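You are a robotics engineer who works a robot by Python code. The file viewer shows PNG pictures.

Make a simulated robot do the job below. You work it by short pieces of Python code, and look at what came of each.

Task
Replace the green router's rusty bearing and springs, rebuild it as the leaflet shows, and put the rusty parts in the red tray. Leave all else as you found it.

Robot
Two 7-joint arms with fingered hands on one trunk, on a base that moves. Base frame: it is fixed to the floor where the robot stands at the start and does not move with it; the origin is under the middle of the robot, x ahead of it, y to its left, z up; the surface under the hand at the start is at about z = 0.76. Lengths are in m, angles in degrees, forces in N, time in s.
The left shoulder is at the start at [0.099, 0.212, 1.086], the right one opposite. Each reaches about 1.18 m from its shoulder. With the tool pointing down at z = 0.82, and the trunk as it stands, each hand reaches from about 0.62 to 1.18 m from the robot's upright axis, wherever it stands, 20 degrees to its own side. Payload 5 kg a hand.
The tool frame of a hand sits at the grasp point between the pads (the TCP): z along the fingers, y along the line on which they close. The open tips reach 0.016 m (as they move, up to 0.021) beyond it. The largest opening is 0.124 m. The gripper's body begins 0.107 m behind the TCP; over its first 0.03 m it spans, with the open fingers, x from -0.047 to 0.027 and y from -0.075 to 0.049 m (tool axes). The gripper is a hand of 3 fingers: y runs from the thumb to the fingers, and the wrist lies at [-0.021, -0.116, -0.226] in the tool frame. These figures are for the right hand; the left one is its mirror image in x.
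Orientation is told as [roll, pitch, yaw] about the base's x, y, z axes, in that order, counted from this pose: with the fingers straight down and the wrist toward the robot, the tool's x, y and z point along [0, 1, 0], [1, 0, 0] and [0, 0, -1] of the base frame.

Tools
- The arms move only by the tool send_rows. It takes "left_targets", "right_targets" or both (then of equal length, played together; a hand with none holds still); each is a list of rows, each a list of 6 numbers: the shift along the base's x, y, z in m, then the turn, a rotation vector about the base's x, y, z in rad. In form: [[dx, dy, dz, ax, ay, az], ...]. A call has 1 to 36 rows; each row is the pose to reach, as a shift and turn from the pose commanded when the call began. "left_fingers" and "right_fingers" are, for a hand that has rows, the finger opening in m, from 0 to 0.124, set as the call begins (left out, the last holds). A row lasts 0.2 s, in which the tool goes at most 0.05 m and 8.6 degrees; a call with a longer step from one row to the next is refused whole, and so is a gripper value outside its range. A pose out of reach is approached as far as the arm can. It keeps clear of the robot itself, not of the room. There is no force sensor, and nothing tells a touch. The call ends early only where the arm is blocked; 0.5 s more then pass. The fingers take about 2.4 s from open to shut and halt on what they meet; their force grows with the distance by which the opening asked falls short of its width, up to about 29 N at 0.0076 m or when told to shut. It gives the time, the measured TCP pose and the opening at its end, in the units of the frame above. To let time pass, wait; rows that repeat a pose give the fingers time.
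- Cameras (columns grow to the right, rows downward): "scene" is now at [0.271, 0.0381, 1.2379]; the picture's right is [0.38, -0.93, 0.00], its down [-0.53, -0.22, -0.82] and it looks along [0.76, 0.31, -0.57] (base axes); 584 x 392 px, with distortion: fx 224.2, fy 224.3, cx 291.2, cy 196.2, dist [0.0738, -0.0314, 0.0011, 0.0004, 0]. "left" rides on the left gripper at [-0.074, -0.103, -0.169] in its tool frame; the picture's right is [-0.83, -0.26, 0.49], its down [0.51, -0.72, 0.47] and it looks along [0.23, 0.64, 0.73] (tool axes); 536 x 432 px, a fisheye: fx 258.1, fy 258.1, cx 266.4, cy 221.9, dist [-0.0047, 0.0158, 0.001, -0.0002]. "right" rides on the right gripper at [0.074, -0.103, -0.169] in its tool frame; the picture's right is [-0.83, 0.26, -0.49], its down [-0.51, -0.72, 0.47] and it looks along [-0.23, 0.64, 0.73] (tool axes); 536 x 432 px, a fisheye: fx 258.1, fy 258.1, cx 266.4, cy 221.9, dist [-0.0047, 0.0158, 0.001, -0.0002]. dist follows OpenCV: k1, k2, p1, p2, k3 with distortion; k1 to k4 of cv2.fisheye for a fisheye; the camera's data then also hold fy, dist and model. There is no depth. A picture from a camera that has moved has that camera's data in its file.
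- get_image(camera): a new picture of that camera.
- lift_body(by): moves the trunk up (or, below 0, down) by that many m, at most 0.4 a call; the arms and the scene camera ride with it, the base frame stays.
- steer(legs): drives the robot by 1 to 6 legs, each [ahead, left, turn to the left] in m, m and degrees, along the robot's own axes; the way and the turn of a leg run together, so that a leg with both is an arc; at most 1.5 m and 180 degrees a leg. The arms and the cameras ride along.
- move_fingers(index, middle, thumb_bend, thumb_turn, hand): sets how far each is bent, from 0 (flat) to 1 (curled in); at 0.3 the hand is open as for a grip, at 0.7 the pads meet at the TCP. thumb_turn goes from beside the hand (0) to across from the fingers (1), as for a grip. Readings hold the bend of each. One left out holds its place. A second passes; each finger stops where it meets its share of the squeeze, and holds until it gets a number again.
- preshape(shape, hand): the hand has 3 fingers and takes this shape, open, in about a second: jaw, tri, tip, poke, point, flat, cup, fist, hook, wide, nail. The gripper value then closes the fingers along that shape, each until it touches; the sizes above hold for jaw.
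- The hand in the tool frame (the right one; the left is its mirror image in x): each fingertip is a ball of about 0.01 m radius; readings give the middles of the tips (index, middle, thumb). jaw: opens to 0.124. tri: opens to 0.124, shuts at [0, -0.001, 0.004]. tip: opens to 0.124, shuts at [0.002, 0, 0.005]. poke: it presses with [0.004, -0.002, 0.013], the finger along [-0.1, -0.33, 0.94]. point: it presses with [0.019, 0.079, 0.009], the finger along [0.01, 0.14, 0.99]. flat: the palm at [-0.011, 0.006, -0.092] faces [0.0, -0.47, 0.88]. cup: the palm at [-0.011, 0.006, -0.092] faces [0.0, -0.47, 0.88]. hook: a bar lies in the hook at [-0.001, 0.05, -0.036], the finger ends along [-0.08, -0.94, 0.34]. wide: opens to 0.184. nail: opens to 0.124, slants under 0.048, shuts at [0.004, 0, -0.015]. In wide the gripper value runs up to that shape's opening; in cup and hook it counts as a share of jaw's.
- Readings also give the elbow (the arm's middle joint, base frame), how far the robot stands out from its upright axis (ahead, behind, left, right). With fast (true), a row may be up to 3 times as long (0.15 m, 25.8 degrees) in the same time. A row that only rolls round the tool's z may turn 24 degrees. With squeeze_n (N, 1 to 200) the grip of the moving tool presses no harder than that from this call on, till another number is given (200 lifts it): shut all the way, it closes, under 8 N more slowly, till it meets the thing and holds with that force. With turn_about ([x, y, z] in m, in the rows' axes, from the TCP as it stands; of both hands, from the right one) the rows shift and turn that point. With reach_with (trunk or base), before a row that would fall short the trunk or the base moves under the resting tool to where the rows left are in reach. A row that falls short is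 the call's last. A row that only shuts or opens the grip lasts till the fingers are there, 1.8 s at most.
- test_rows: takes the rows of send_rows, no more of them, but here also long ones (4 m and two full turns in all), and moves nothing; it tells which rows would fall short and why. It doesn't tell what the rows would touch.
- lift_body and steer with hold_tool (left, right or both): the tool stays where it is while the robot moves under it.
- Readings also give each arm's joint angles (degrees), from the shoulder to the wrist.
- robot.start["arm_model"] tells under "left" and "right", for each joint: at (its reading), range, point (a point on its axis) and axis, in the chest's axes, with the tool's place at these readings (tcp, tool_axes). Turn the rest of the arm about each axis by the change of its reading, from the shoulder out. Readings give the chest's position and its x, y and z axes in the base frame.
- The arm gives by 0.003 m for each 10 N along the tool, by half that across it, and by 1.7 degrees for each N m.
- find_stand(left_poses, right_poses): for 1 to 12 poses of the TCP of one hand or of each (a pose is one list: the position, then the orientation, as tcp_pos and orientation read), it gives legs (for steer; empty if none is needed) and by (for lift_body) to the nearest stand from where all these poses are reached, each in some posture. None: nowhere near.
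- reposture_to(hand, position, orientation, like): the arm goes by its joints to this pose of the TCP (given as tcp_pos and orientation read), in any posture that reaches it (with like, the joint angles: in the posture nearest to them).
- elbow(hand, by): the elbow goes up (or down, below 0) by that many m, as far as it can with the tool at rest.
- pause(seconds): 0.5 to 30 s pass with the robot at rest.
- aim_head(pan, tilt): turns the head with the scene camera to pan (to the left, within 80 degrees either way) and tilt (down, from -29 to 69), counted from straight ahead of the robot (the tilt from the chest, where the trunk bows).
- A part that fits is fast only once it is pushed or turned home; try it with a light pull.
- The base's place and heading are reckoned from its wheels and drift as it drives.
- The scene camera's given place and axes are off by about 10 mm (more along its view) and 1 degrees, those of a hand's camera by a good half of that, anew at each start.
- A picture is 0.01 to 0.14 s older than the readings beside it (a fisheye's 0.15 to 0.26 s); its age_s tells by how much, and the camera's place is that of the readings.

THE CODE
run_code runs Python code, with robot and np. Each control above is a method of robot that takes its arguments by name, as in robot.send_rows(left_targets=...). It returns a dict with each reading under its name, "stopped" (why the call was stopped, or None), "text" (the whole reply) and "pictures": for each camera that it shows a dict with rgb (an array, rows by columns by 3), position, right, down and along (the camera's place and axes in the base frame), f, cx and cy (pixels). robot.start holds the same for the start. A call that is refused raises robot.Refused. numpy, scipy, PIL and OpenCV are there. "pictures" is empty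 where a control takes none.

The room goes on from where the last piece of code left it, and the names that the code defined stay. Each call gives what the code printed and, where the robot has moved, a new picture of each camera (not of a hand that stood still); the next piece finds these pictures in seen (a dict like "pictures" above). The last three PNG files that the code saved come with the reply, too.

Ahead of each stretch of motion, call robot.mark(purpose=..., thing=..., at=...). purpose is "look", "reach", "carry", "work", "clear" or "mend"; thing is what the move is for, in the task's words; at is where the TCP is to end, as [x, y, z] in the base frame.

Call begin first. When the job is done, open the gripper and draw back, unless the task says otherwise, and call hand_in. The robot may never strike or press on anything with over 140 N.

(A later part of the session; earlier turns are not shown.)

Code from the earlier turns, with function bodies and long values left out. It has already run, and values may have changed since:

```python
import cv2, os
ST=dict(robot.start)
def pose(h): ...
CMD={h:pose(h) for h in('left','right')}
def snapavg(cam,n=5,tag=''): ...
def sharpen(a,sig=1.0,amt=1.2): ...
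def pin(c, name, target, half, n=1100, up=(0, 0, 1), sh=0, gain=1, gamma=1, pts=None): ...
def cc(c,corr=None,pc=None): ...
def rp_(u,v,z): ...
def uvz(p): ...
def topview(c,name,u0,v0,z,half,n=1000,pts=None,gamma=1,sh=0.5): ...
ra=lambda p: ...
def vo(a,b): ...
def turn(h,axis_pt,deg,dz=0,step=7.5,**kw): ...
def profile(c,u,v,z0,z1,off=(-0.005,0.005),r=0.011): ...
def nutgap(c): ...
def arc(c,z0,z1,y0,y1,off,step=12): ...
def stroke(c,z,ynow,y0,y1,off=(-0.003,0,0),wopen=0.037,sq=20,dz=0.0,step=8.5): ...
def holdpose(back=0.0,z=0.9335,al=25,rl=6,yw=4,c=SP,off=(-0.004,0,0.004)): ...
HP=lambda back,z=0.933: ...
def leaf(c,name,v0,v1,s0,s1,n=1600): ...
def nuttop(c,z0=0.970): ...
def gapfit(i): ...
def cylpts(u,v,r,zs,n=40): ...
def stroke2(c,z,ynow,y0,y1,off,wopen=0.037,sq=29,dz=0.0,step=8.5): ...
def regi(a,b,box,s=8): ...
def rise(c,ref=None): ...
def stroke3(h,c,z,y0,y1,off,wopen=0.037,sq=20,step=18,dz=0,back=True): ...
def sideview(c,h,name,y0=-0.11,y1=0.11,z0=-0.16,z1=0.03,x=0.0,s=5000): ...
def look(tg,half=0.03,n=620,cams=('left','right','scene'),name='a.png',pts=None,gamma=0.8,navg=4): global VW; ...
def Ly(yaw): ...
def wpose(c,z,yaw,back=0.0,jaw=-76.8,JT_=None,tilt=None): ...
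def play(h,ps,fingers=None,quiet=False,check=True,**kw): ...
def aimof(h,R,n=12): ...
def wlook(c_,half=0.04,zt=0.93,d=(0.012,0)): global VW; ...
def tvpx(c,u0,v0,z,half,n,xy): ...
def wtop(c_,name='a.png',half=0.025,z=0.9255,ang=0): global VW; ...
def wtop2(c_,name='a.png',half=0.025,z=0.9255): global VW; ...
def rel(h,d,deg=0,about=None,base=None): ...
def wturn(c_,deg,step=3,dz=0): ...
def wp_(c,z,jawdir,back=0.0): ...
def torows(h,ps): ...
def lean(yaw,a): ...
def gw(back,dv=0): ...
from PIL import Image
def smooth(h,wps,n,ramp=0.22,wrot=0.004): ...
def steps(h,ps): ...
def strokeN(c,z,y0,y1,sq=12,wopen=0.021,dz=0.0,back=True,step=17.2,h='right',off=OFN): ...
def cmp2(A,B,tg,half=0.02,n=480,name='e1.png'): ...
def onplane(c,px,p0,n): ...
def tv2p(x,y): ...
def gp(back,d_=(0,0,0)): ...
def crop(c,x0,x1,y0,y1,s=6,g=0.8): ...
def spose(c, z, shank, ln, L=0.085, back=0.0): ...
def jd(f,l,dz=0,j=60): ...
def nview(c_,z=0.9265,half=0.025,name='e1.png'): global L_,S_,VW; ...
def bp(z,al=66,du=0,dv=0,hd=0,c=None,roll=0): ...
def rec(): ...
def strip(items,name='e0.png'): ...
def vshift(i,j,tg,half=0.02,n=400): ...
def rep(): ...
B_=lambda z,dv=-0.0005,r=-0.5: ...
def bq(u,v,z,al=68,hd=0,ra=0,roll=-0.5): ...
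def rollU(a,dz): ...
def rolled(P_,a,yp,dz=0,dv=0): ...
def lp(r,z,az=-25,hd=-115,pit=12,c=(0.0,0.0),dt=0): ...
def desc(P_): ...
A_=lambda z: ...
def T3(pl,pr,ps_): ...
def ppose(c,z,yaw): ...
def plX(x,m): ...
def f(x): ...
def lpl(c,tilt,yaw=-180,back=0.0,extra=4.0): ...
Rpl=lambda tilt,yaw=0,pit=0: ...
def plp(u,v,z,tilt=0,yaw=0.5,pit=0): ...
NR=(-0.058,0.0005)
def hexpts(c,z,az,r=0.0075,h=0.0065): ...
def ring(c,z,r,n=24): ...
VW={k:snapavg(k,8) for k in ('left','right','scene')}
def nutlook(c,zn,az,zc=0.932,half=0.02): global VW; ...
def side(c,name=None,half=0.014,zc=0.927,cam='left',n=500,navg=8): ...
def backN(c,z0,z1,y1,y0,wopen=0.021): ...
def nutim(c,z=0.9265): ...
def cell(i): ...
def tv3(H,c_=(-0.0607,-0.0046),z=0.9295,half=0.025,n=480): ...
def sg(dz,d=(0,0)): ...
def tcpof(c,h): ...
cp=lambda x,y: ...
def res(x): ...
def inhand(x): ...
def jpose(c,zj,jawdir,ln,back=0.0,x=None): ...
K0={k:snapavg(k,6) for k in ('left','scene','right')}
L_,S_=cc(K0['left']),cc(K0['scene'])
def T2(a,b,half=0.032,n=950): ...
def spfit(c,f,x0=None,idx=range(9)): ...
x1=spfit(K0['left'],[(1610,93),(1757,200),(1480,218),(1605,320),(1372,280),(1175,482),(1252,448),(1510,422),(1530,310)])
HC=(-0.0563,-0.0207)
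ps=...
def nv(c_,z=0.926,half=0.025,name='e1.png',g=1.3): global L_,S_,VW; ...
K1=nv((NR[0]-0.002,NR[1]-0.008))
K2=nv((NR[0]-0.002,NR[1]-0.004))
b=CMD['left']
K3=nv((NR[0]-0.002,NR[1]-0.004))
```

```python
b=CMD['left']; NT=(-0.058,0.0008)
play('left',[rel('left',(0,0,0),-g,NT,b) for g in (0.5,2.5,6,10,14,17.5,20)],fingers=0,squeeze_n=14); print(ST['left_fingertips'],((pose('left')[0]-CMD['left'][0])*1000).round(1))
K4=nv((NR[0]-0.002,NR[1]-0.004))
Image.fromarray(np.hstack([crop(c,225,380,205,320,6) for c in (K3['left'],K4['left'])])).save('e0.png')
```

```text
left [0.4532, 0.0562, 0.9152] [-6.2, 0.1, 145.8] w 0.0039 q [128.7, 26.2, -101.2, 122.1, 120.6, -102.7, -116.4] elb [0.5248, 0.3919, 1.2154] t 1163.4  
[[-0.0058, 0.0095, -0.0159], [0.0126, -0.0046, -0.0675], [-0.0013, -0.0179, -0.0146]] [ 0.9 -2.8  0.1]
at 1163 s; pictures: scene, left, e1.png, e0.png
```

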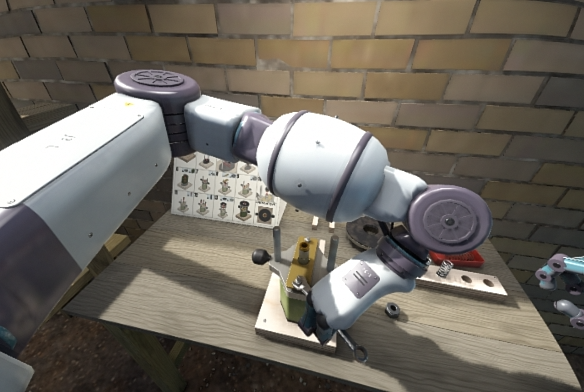

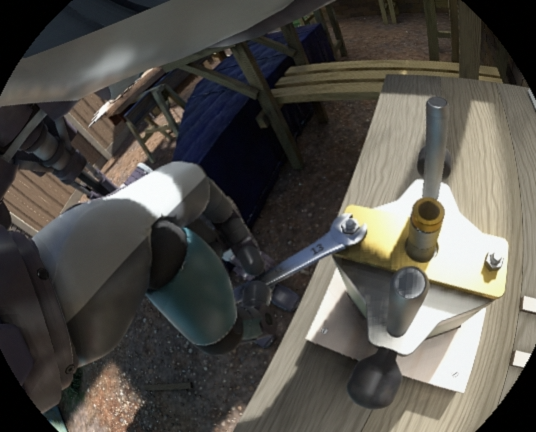

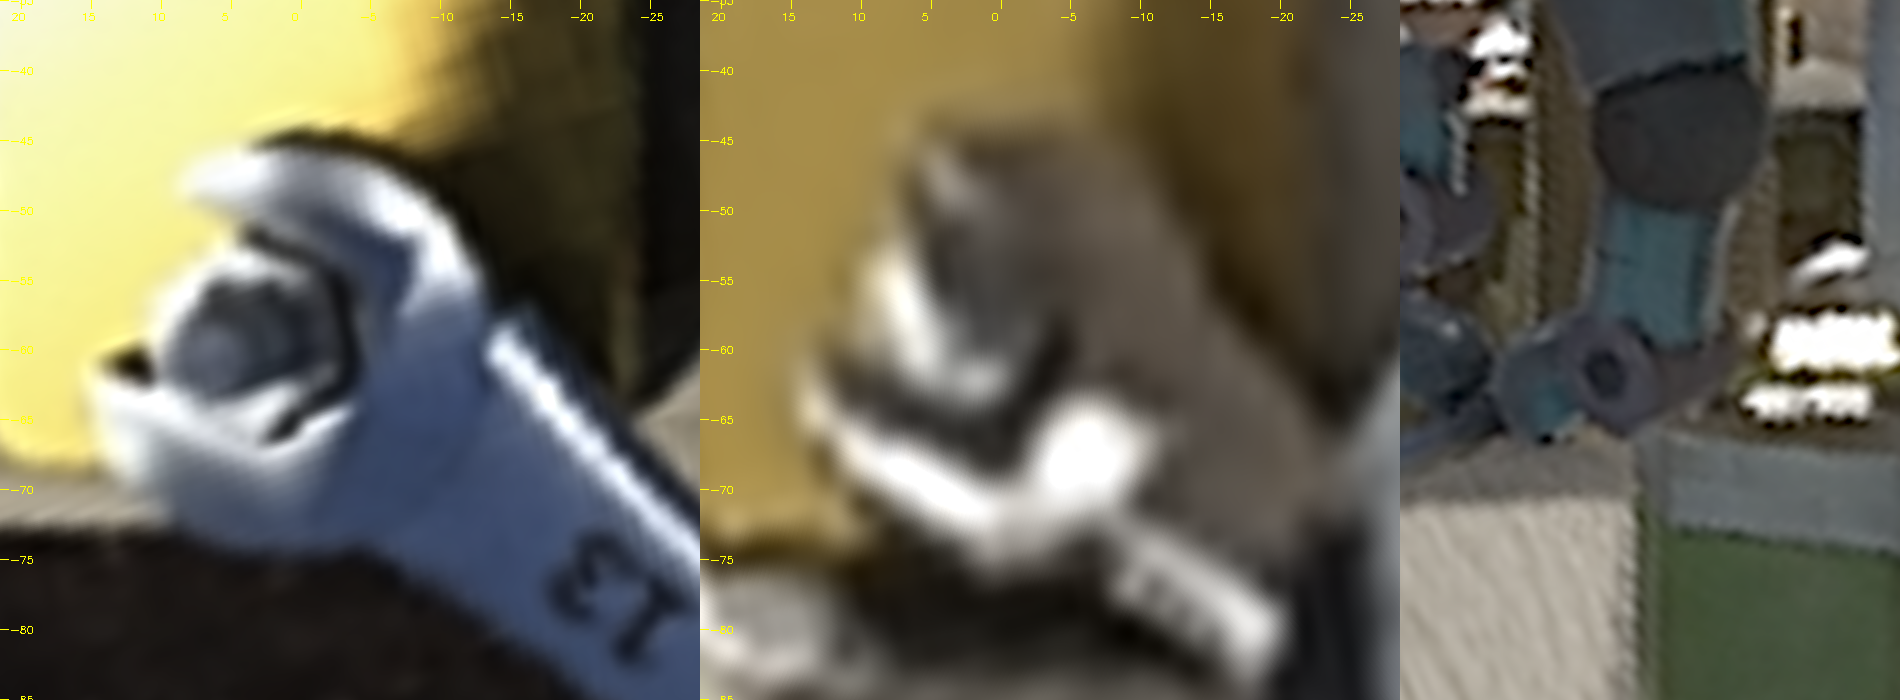

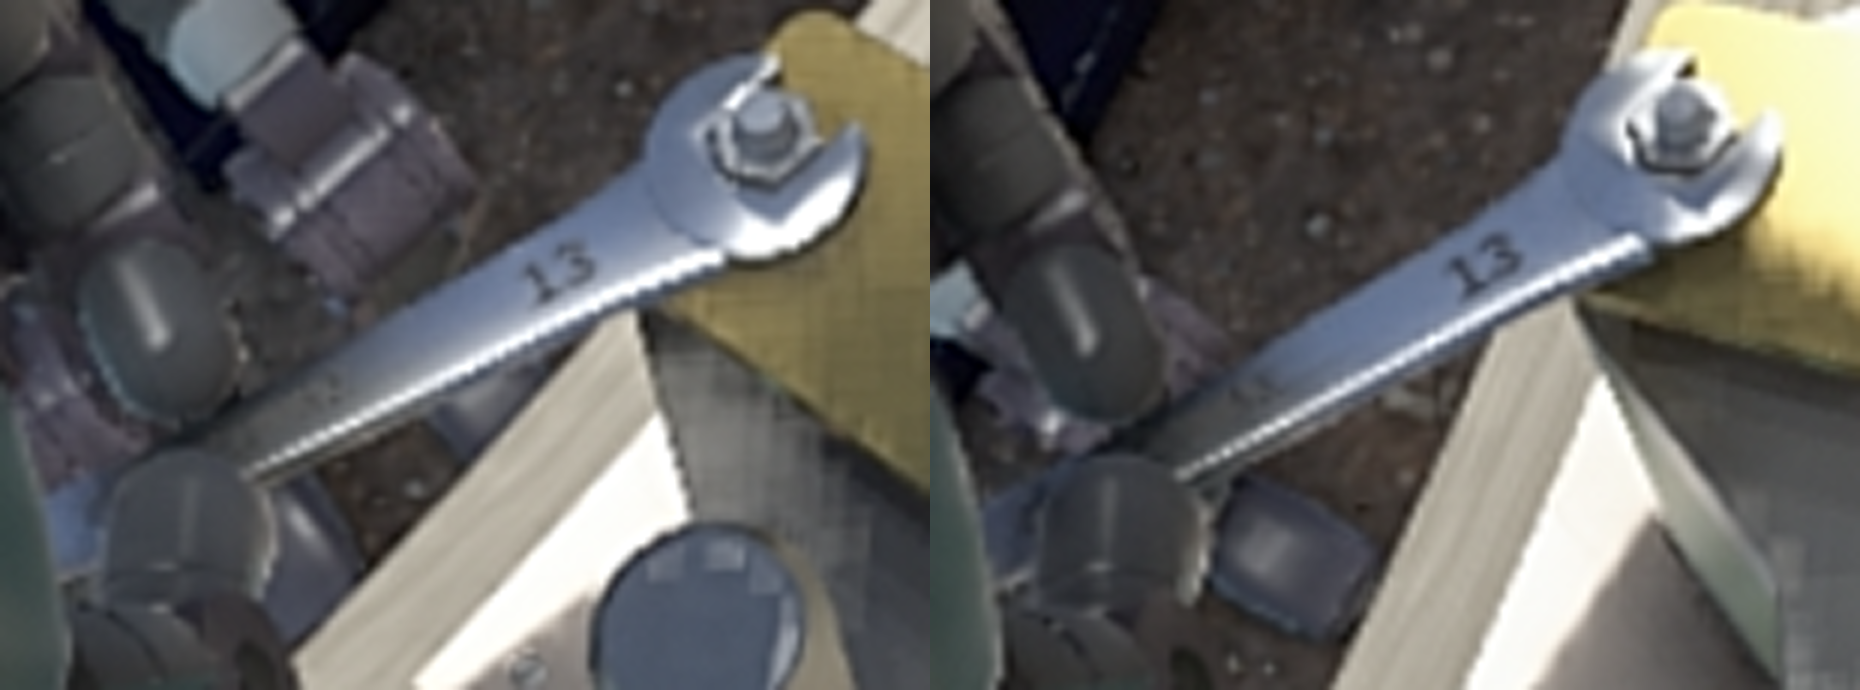

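```python
b=CMD['left']; NT=(-0.059,0.003)
play('left',[rel('left',(0,0,0),-g,NT,b) for g in (1.5,4.5,7.5,10,12)]); print(ST['left_fingertips'],((pose('left')[0]-CMD['left'][0])*1000).round(1))
K5=nv((NR[0]-0.002,NR[1]-0.002),g=2.0)
Image.fromarray(np.hstack([crop(c,225,380,205,320,6) for c in (K4['left'],K5['left'])])).save('e0.png')
```

```text
left [0.4384, 0.0679, 0.9159] [-6.0, 0.5, 133.9] w 0.0037 q [130.1, 25.7, -102.3, 126.8, 117.4, -104.5, -123.1] elb [0.5266, 0.3885, 1.2279] t 1164.7  
[[-0.0058, 0.0095, -0.0159], [0.0129, -0.0045, -0.0625], [-0.003, -0.0194, -0.0149]] [ 0.4 -2.3  0.8]
at 1165 s; pictures: scene, left, e1.png, e0.png
```

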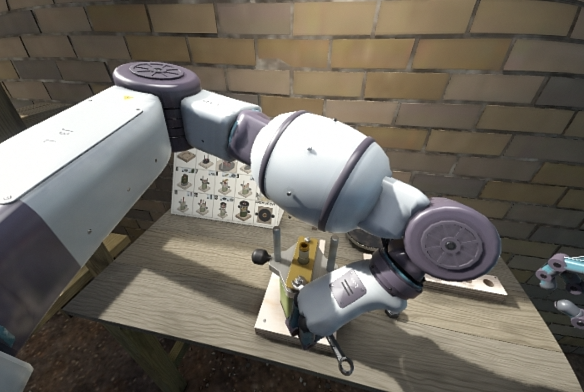

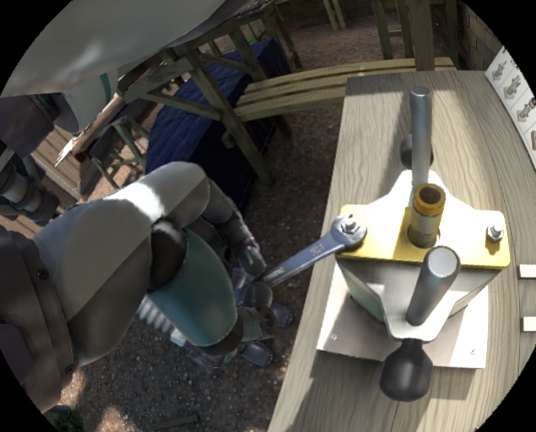

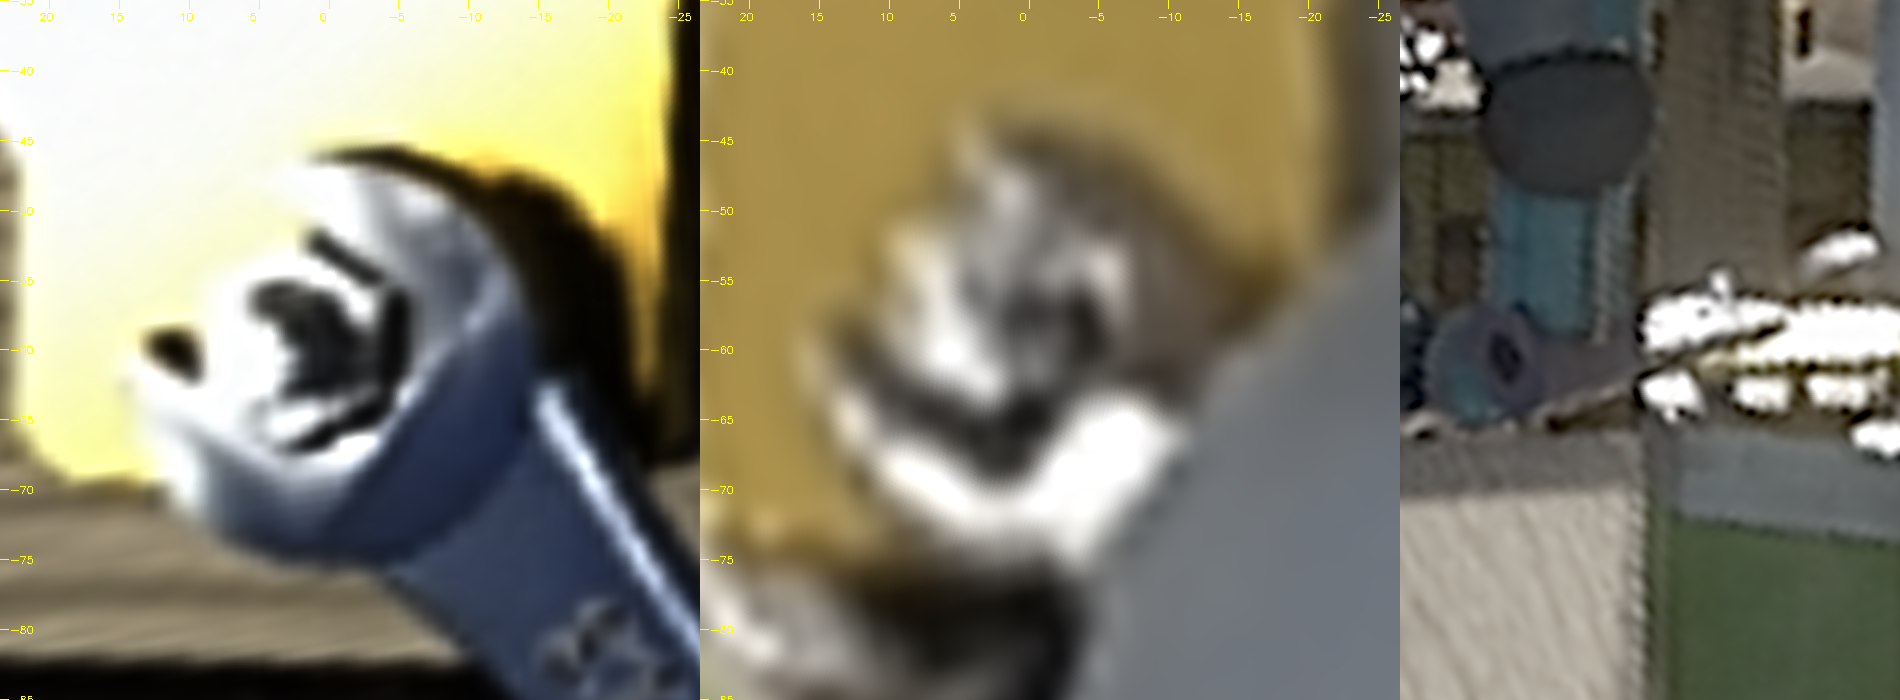

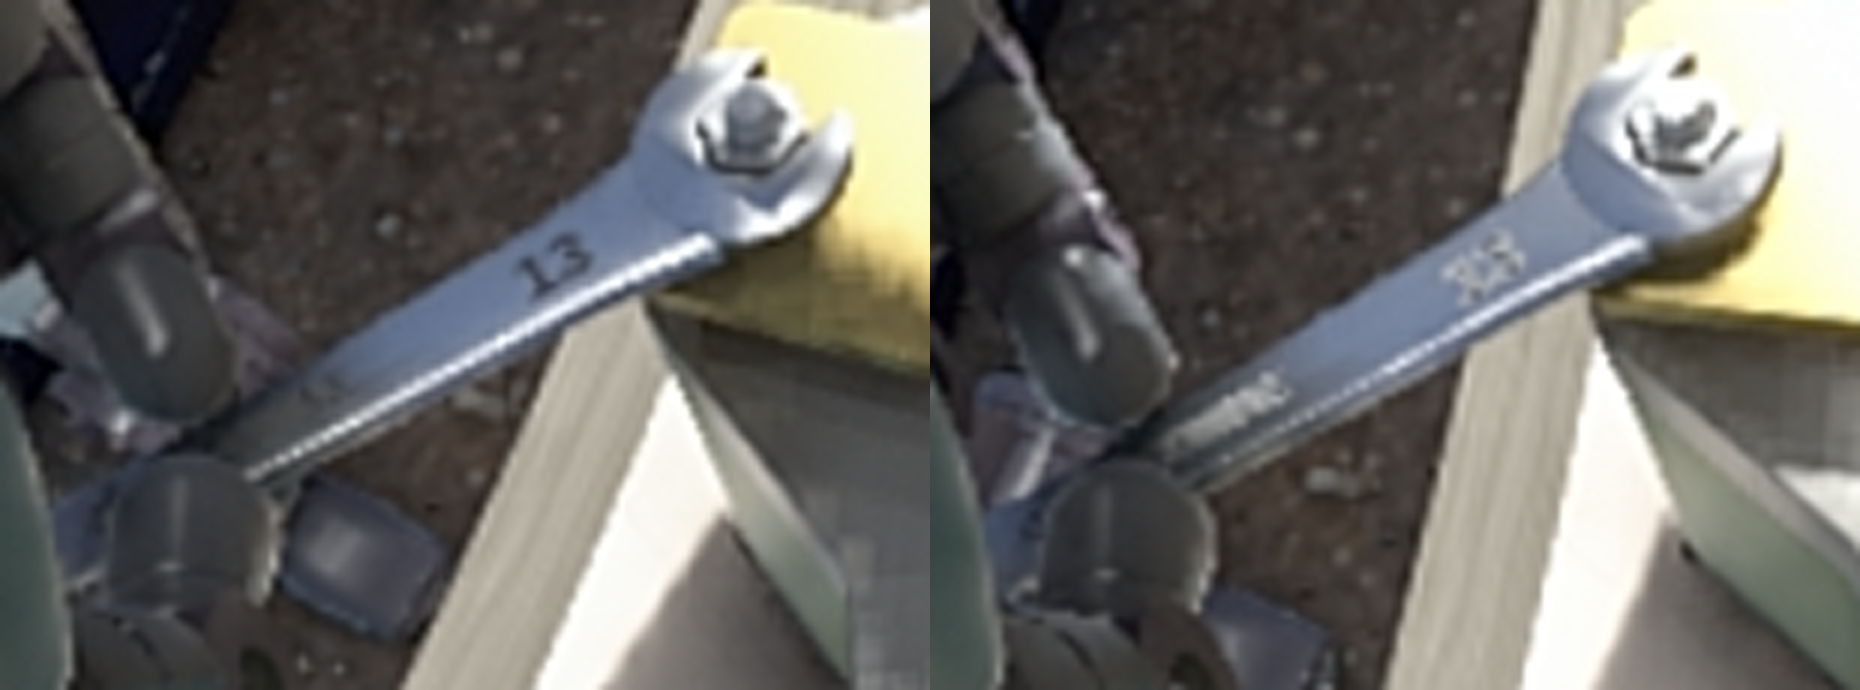

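```python
b=CMD['left']; NT=(-0.0595,0.003)
play('left',[rel('left',(0,0,0),-g,NT,b) for g in (1.5,3.5,5.2,6)]); print(ST['left_fingertips'],((pose('left')[0]-CMD['left'][0])*1000).round(1))
K6=nv((NR[0]-0.002,NR[1]-0.002),g=2.0)
Image.fromarray(np.hstack([crop(c,225,380,205,320,6) for c in (K5['left'],K6['left'])])).save('e0.png')
Image.fromarray(np.hstack([topview(cc(K['left']),None,0,0,0.92,0.085,640,gamma=2.2) for K in (K3,K5,K6)])).save('a.png')
```

```text
left [0.4348, 0.0751, 0.9155] [-5.9, 0.0, 127.9] w 0.0037 q [130.0, 25.7, -102.2, 128.8, 115.6, -106.3, -126.6] elb [0.5278, 0.3859, 1.2248] t 1166.0  
[[-0.0072, 0.0069, -0.0163], [0.0129, -0.0045, -0.0625], [-0.0025, -0.0197, -0.0153]] [ 3.  -1.7  0.4]
at 1166 s; pictures: scene, left, e1.png, e0.png, a.png
```

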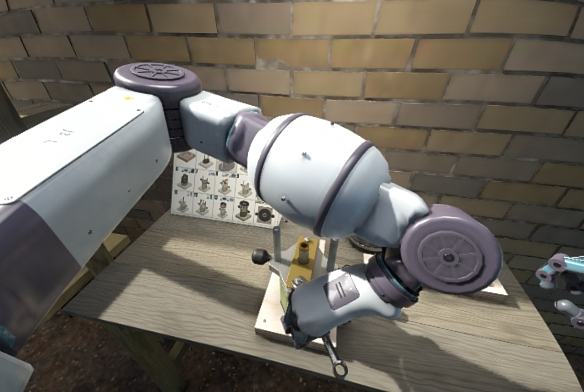

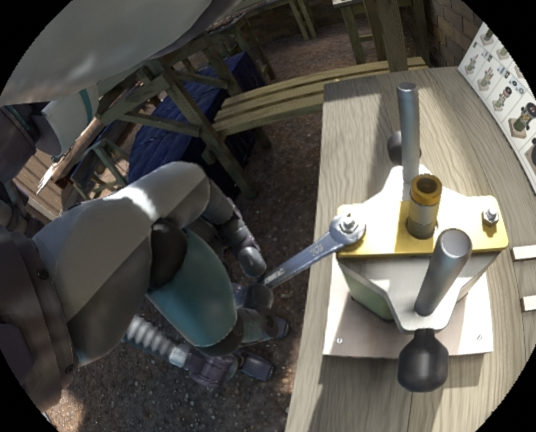

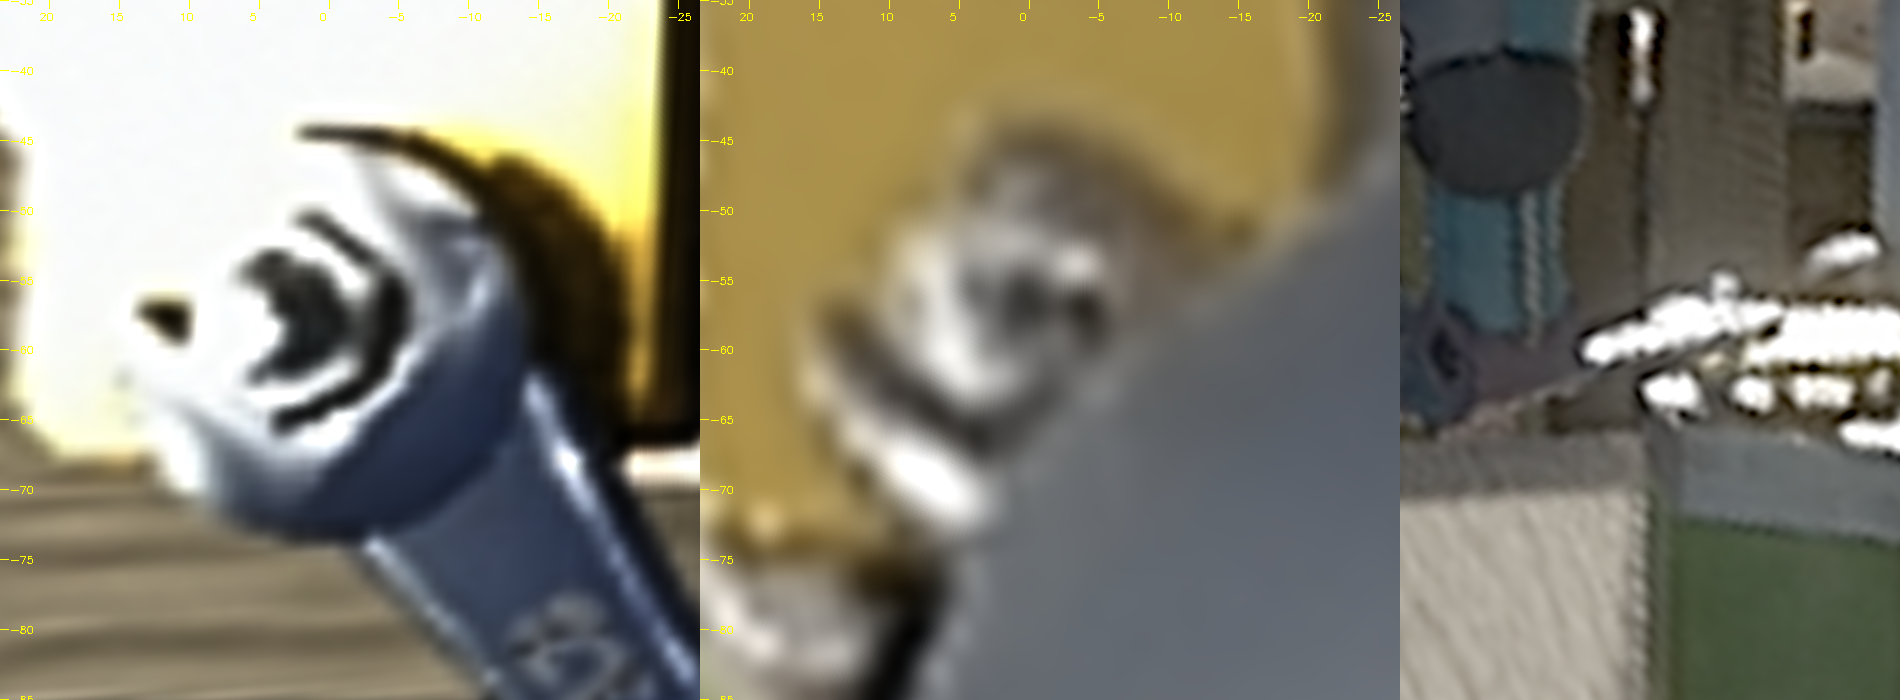

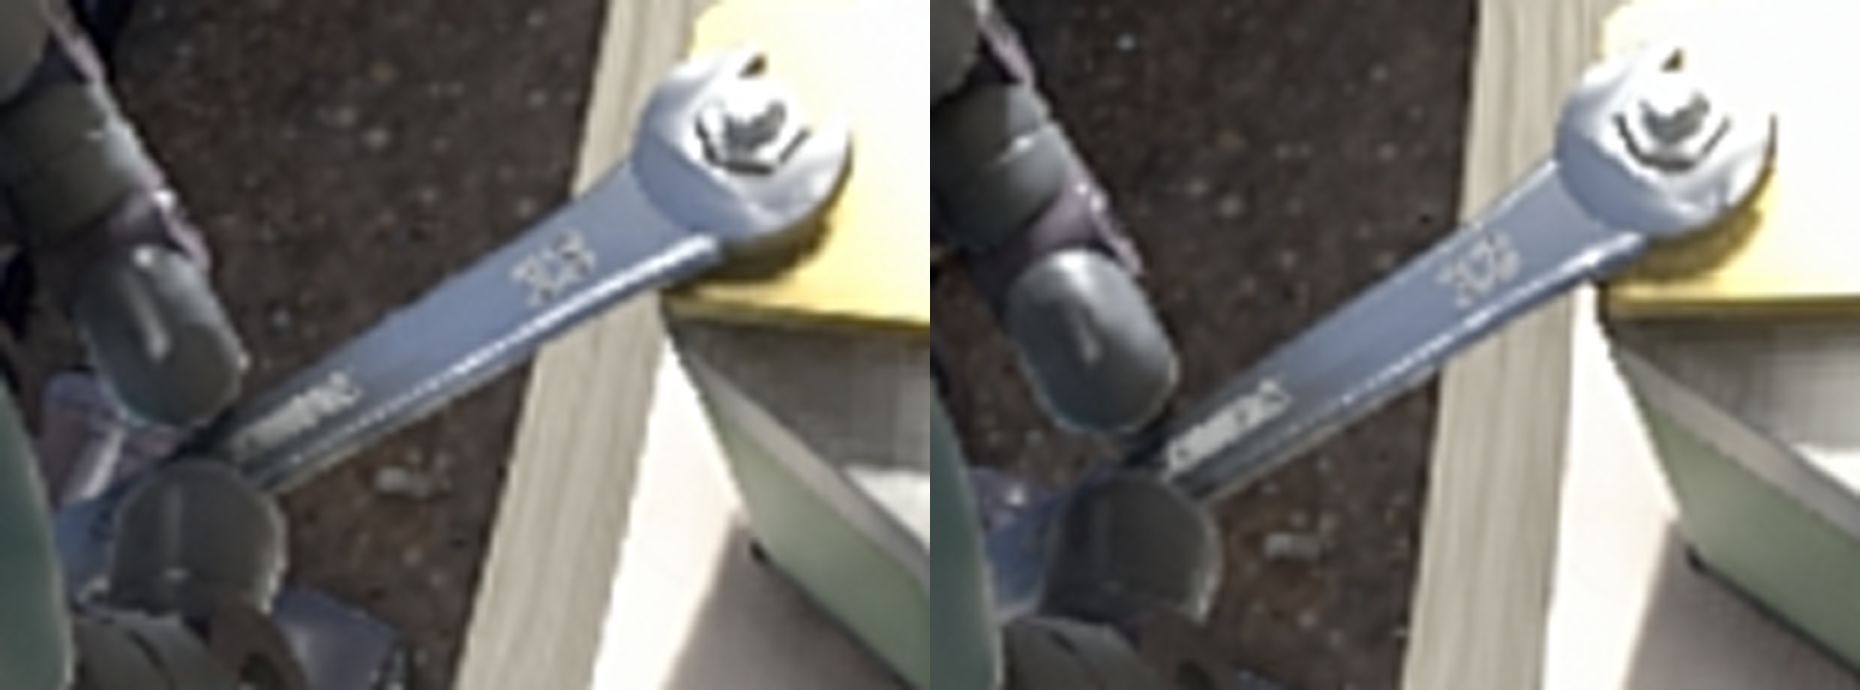

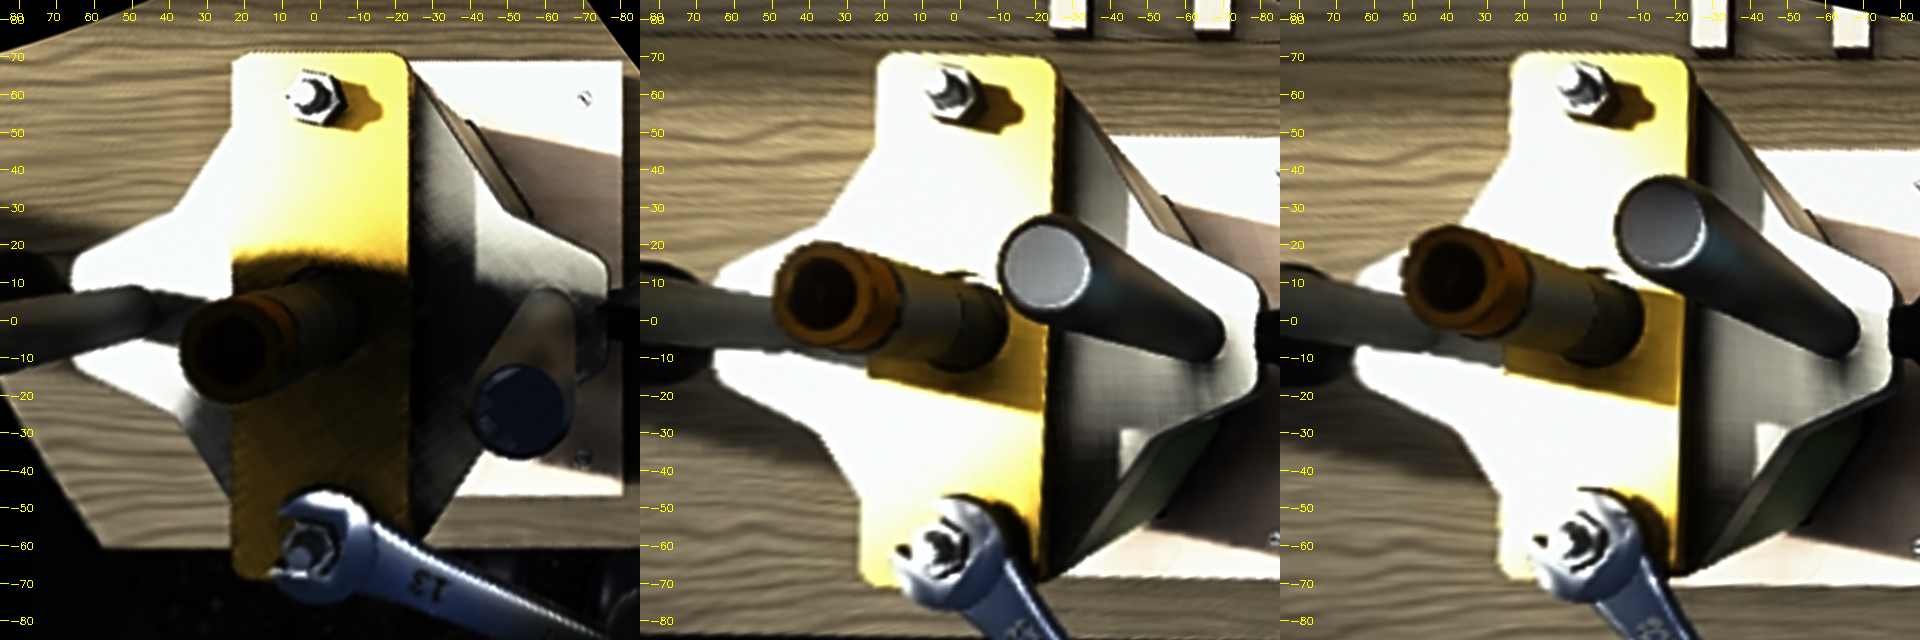

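```python
b=CMD['left']; NT=(-0.059,0.003)
ps=[rel('left',(0,0,0),g,NT,b) for g in (2,5,7)]
b2=ps[-1]
ps2=[rel('left',jd(-f,0,z,54),0,None,b2) for f,z in ((1.5,0),(5,0),(10,0),(15,0.5),(19,3),(22,10),(23,20),(23,27))]
play('left',ps,quiet=True); print(ST['left_fingertips'],((pose('left')[0]-CMD['left'][0])*1000).round(1))
robot.mark(purpose='clear',thing='near nut',at=[float(x) for x in ps2[-1][0]])
play('left',ps2,fingers=0,squeeze_n=10); print(ST['left_fingertips'],uvz(pose('left')[0]))
K7=nv((NR[0]-0.002,NR[1]-0.004),g=2.0)
Image.fromarray(np.hstack([crop(c,295,380,205,270,11) for c in (K1['left'],K7['left'])])).save('e0.png')
Image.fromarray(np.hstack([crop(c,225,380,205,320,6) for c in (K1['left'],K7['left'])])).save('a.png')
```

```text
[[-0.0064, 0.0083, -0.0157], [0.0129, -0.0045, -0.0625], [-0.0016, -0.0179, -0.0153]] [-0.9  0.5  0.5]
left [0.429, 0.0484, 0.9415] [-6.0, 0.3, 134.7] w 0.0 q [137.3, 22.0, -105.0, 126.3, 123.6, -99.9, -123.2] elb [0.5248, 0.3575, 1.2799] t 1169.2  
[[-0.0068, 0.0043, -0.0148], [0.0128, -0.0024, -0.071], [-0.0028, -0.0103, -0.0165]] [-0.1428 -0.067   0.9415]
at 1169 s; pictures: scene, left, e1.png, e0.png, a.png
```

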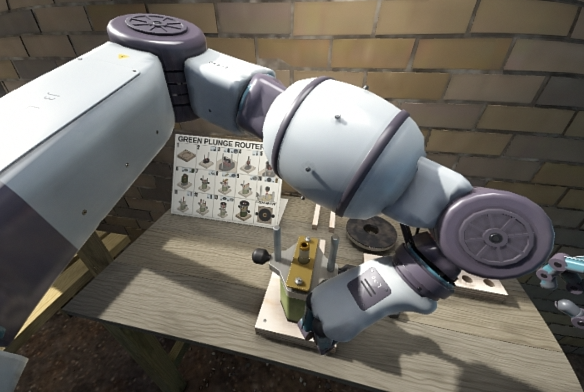

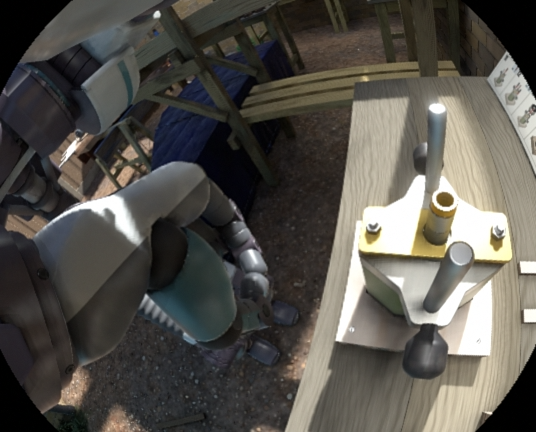

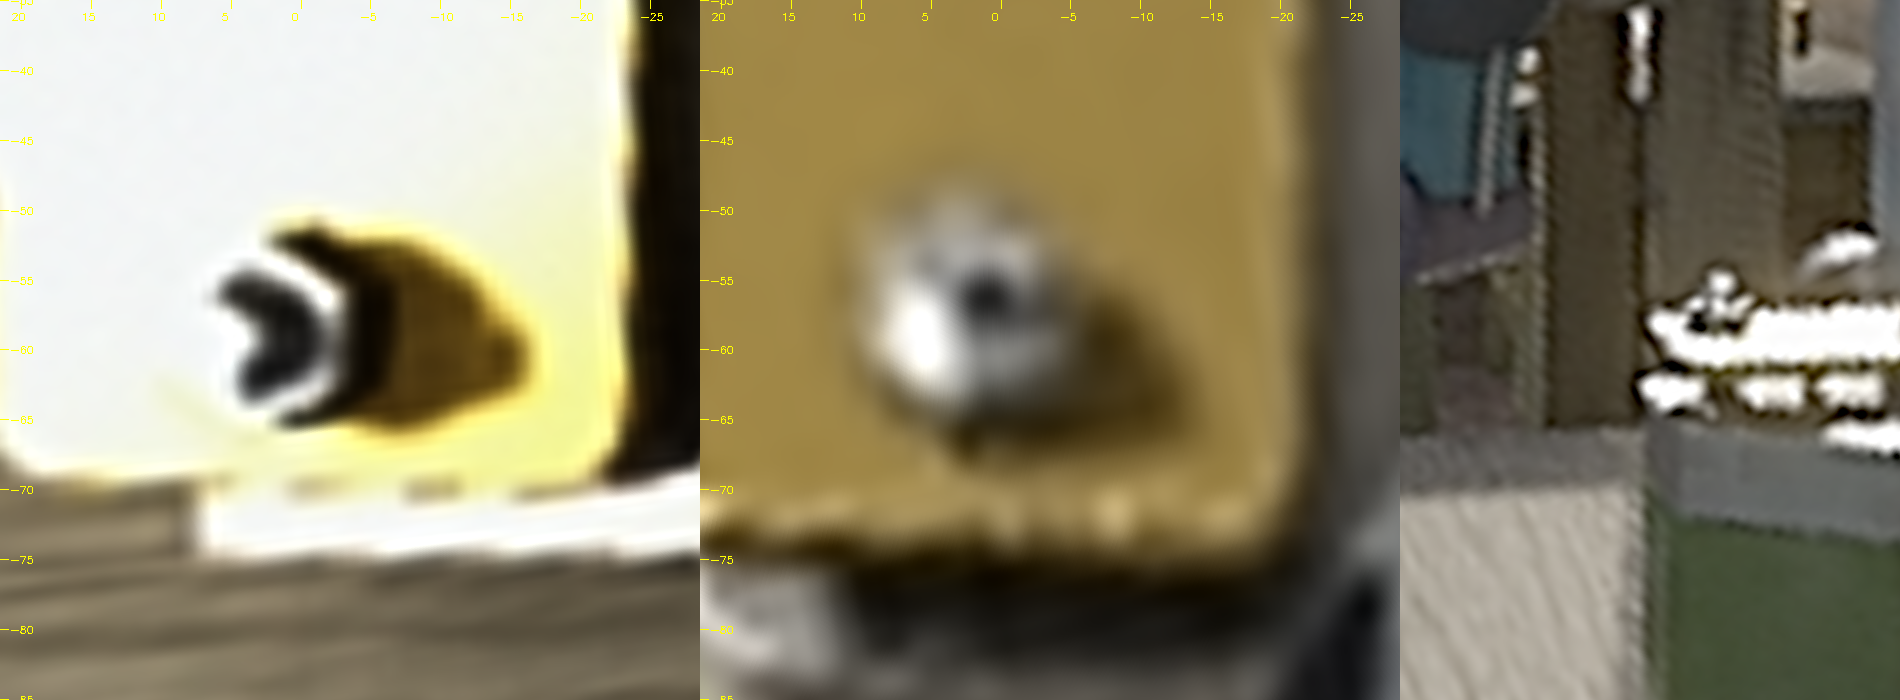

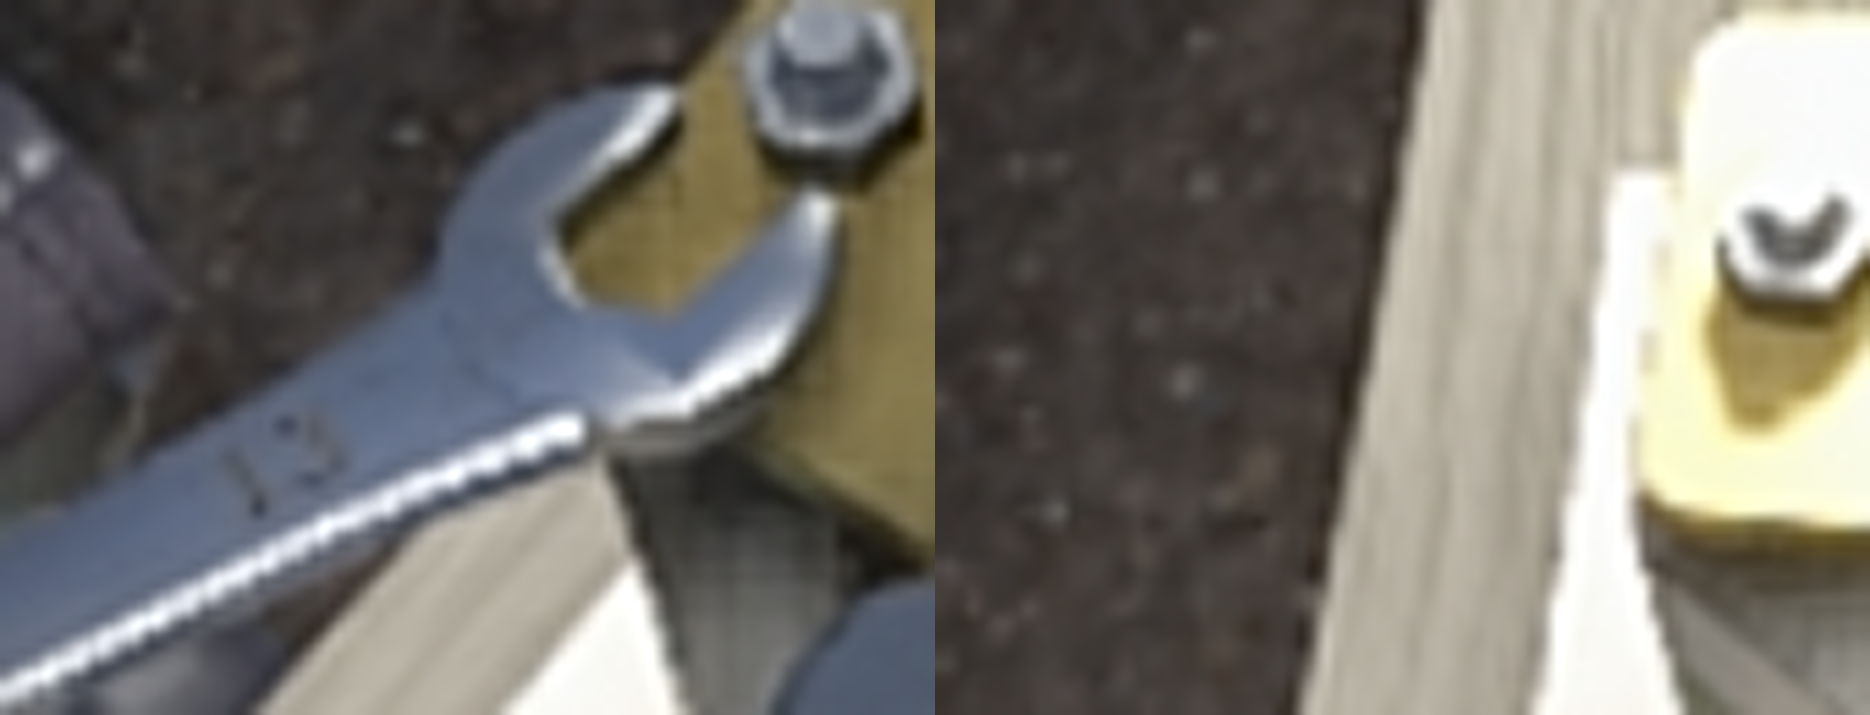

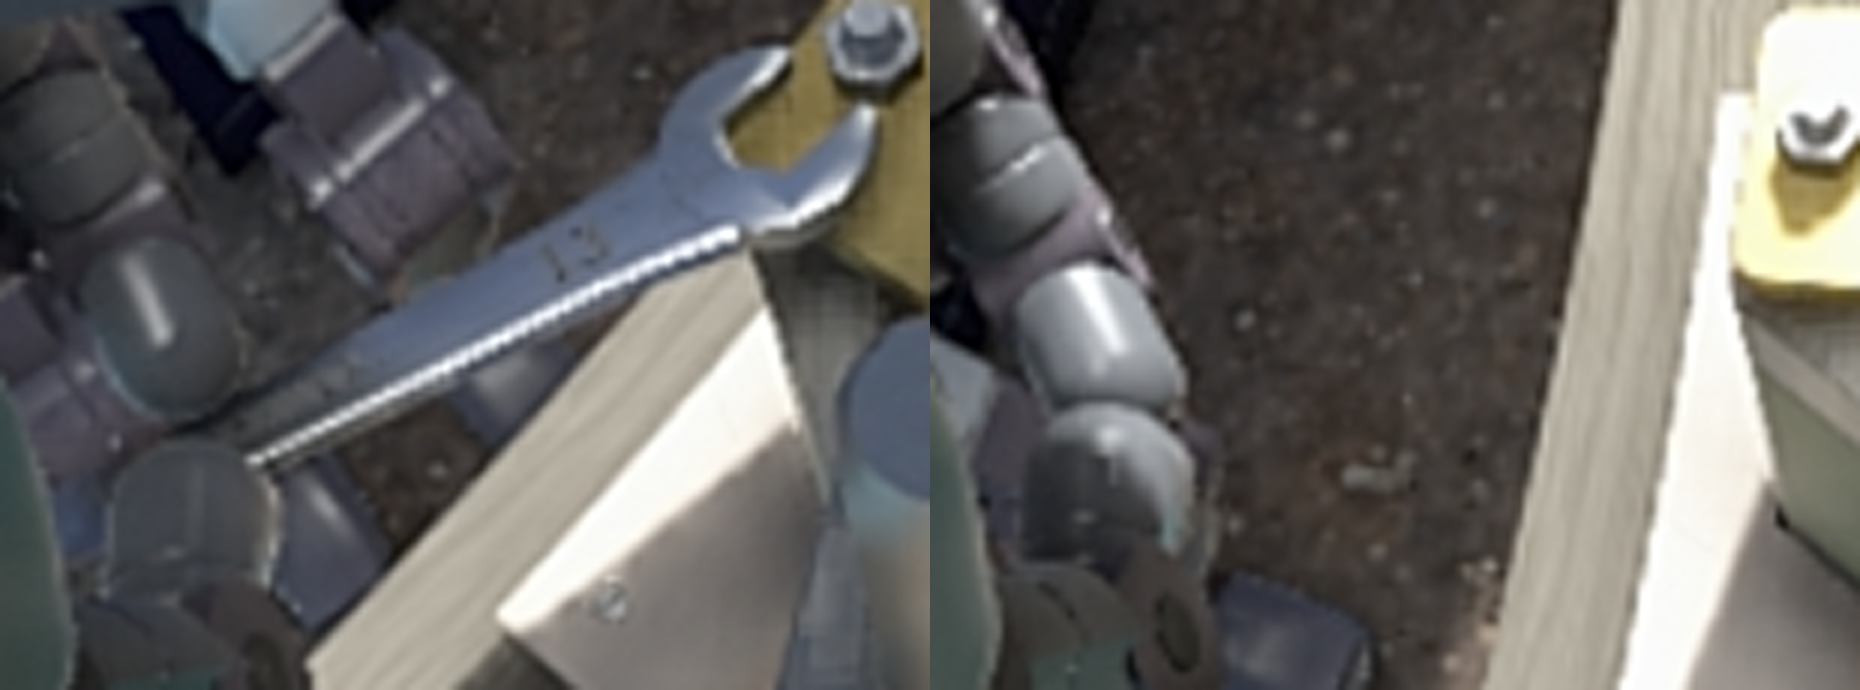

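```python
Q0={k:snapavg(k,6) for k in ('left','scene','right')}
def big(c,name,s=3,g=0.7,box=None):
    im=np.clip(sharpen(c['rgb'],1.0,0.6),0,255)
    if box: im=im[box[2]:box[3],box[0]:box[1]]
    im=(255*(im/255)**g).astype(np.uint8); Image.fromarray(cv2.resize(im,None,fx=s,fy=s,interpolation=cv2.INTER_CUBIC)).save(name)
big(Q0['left'],'a.png',3.4); big(Q0['scene'],'b.png',3.2); big(Q0['right'],'c.png',3.4)
```

```text
at 1169 s; pictures: a.png, b.png, c.png
```

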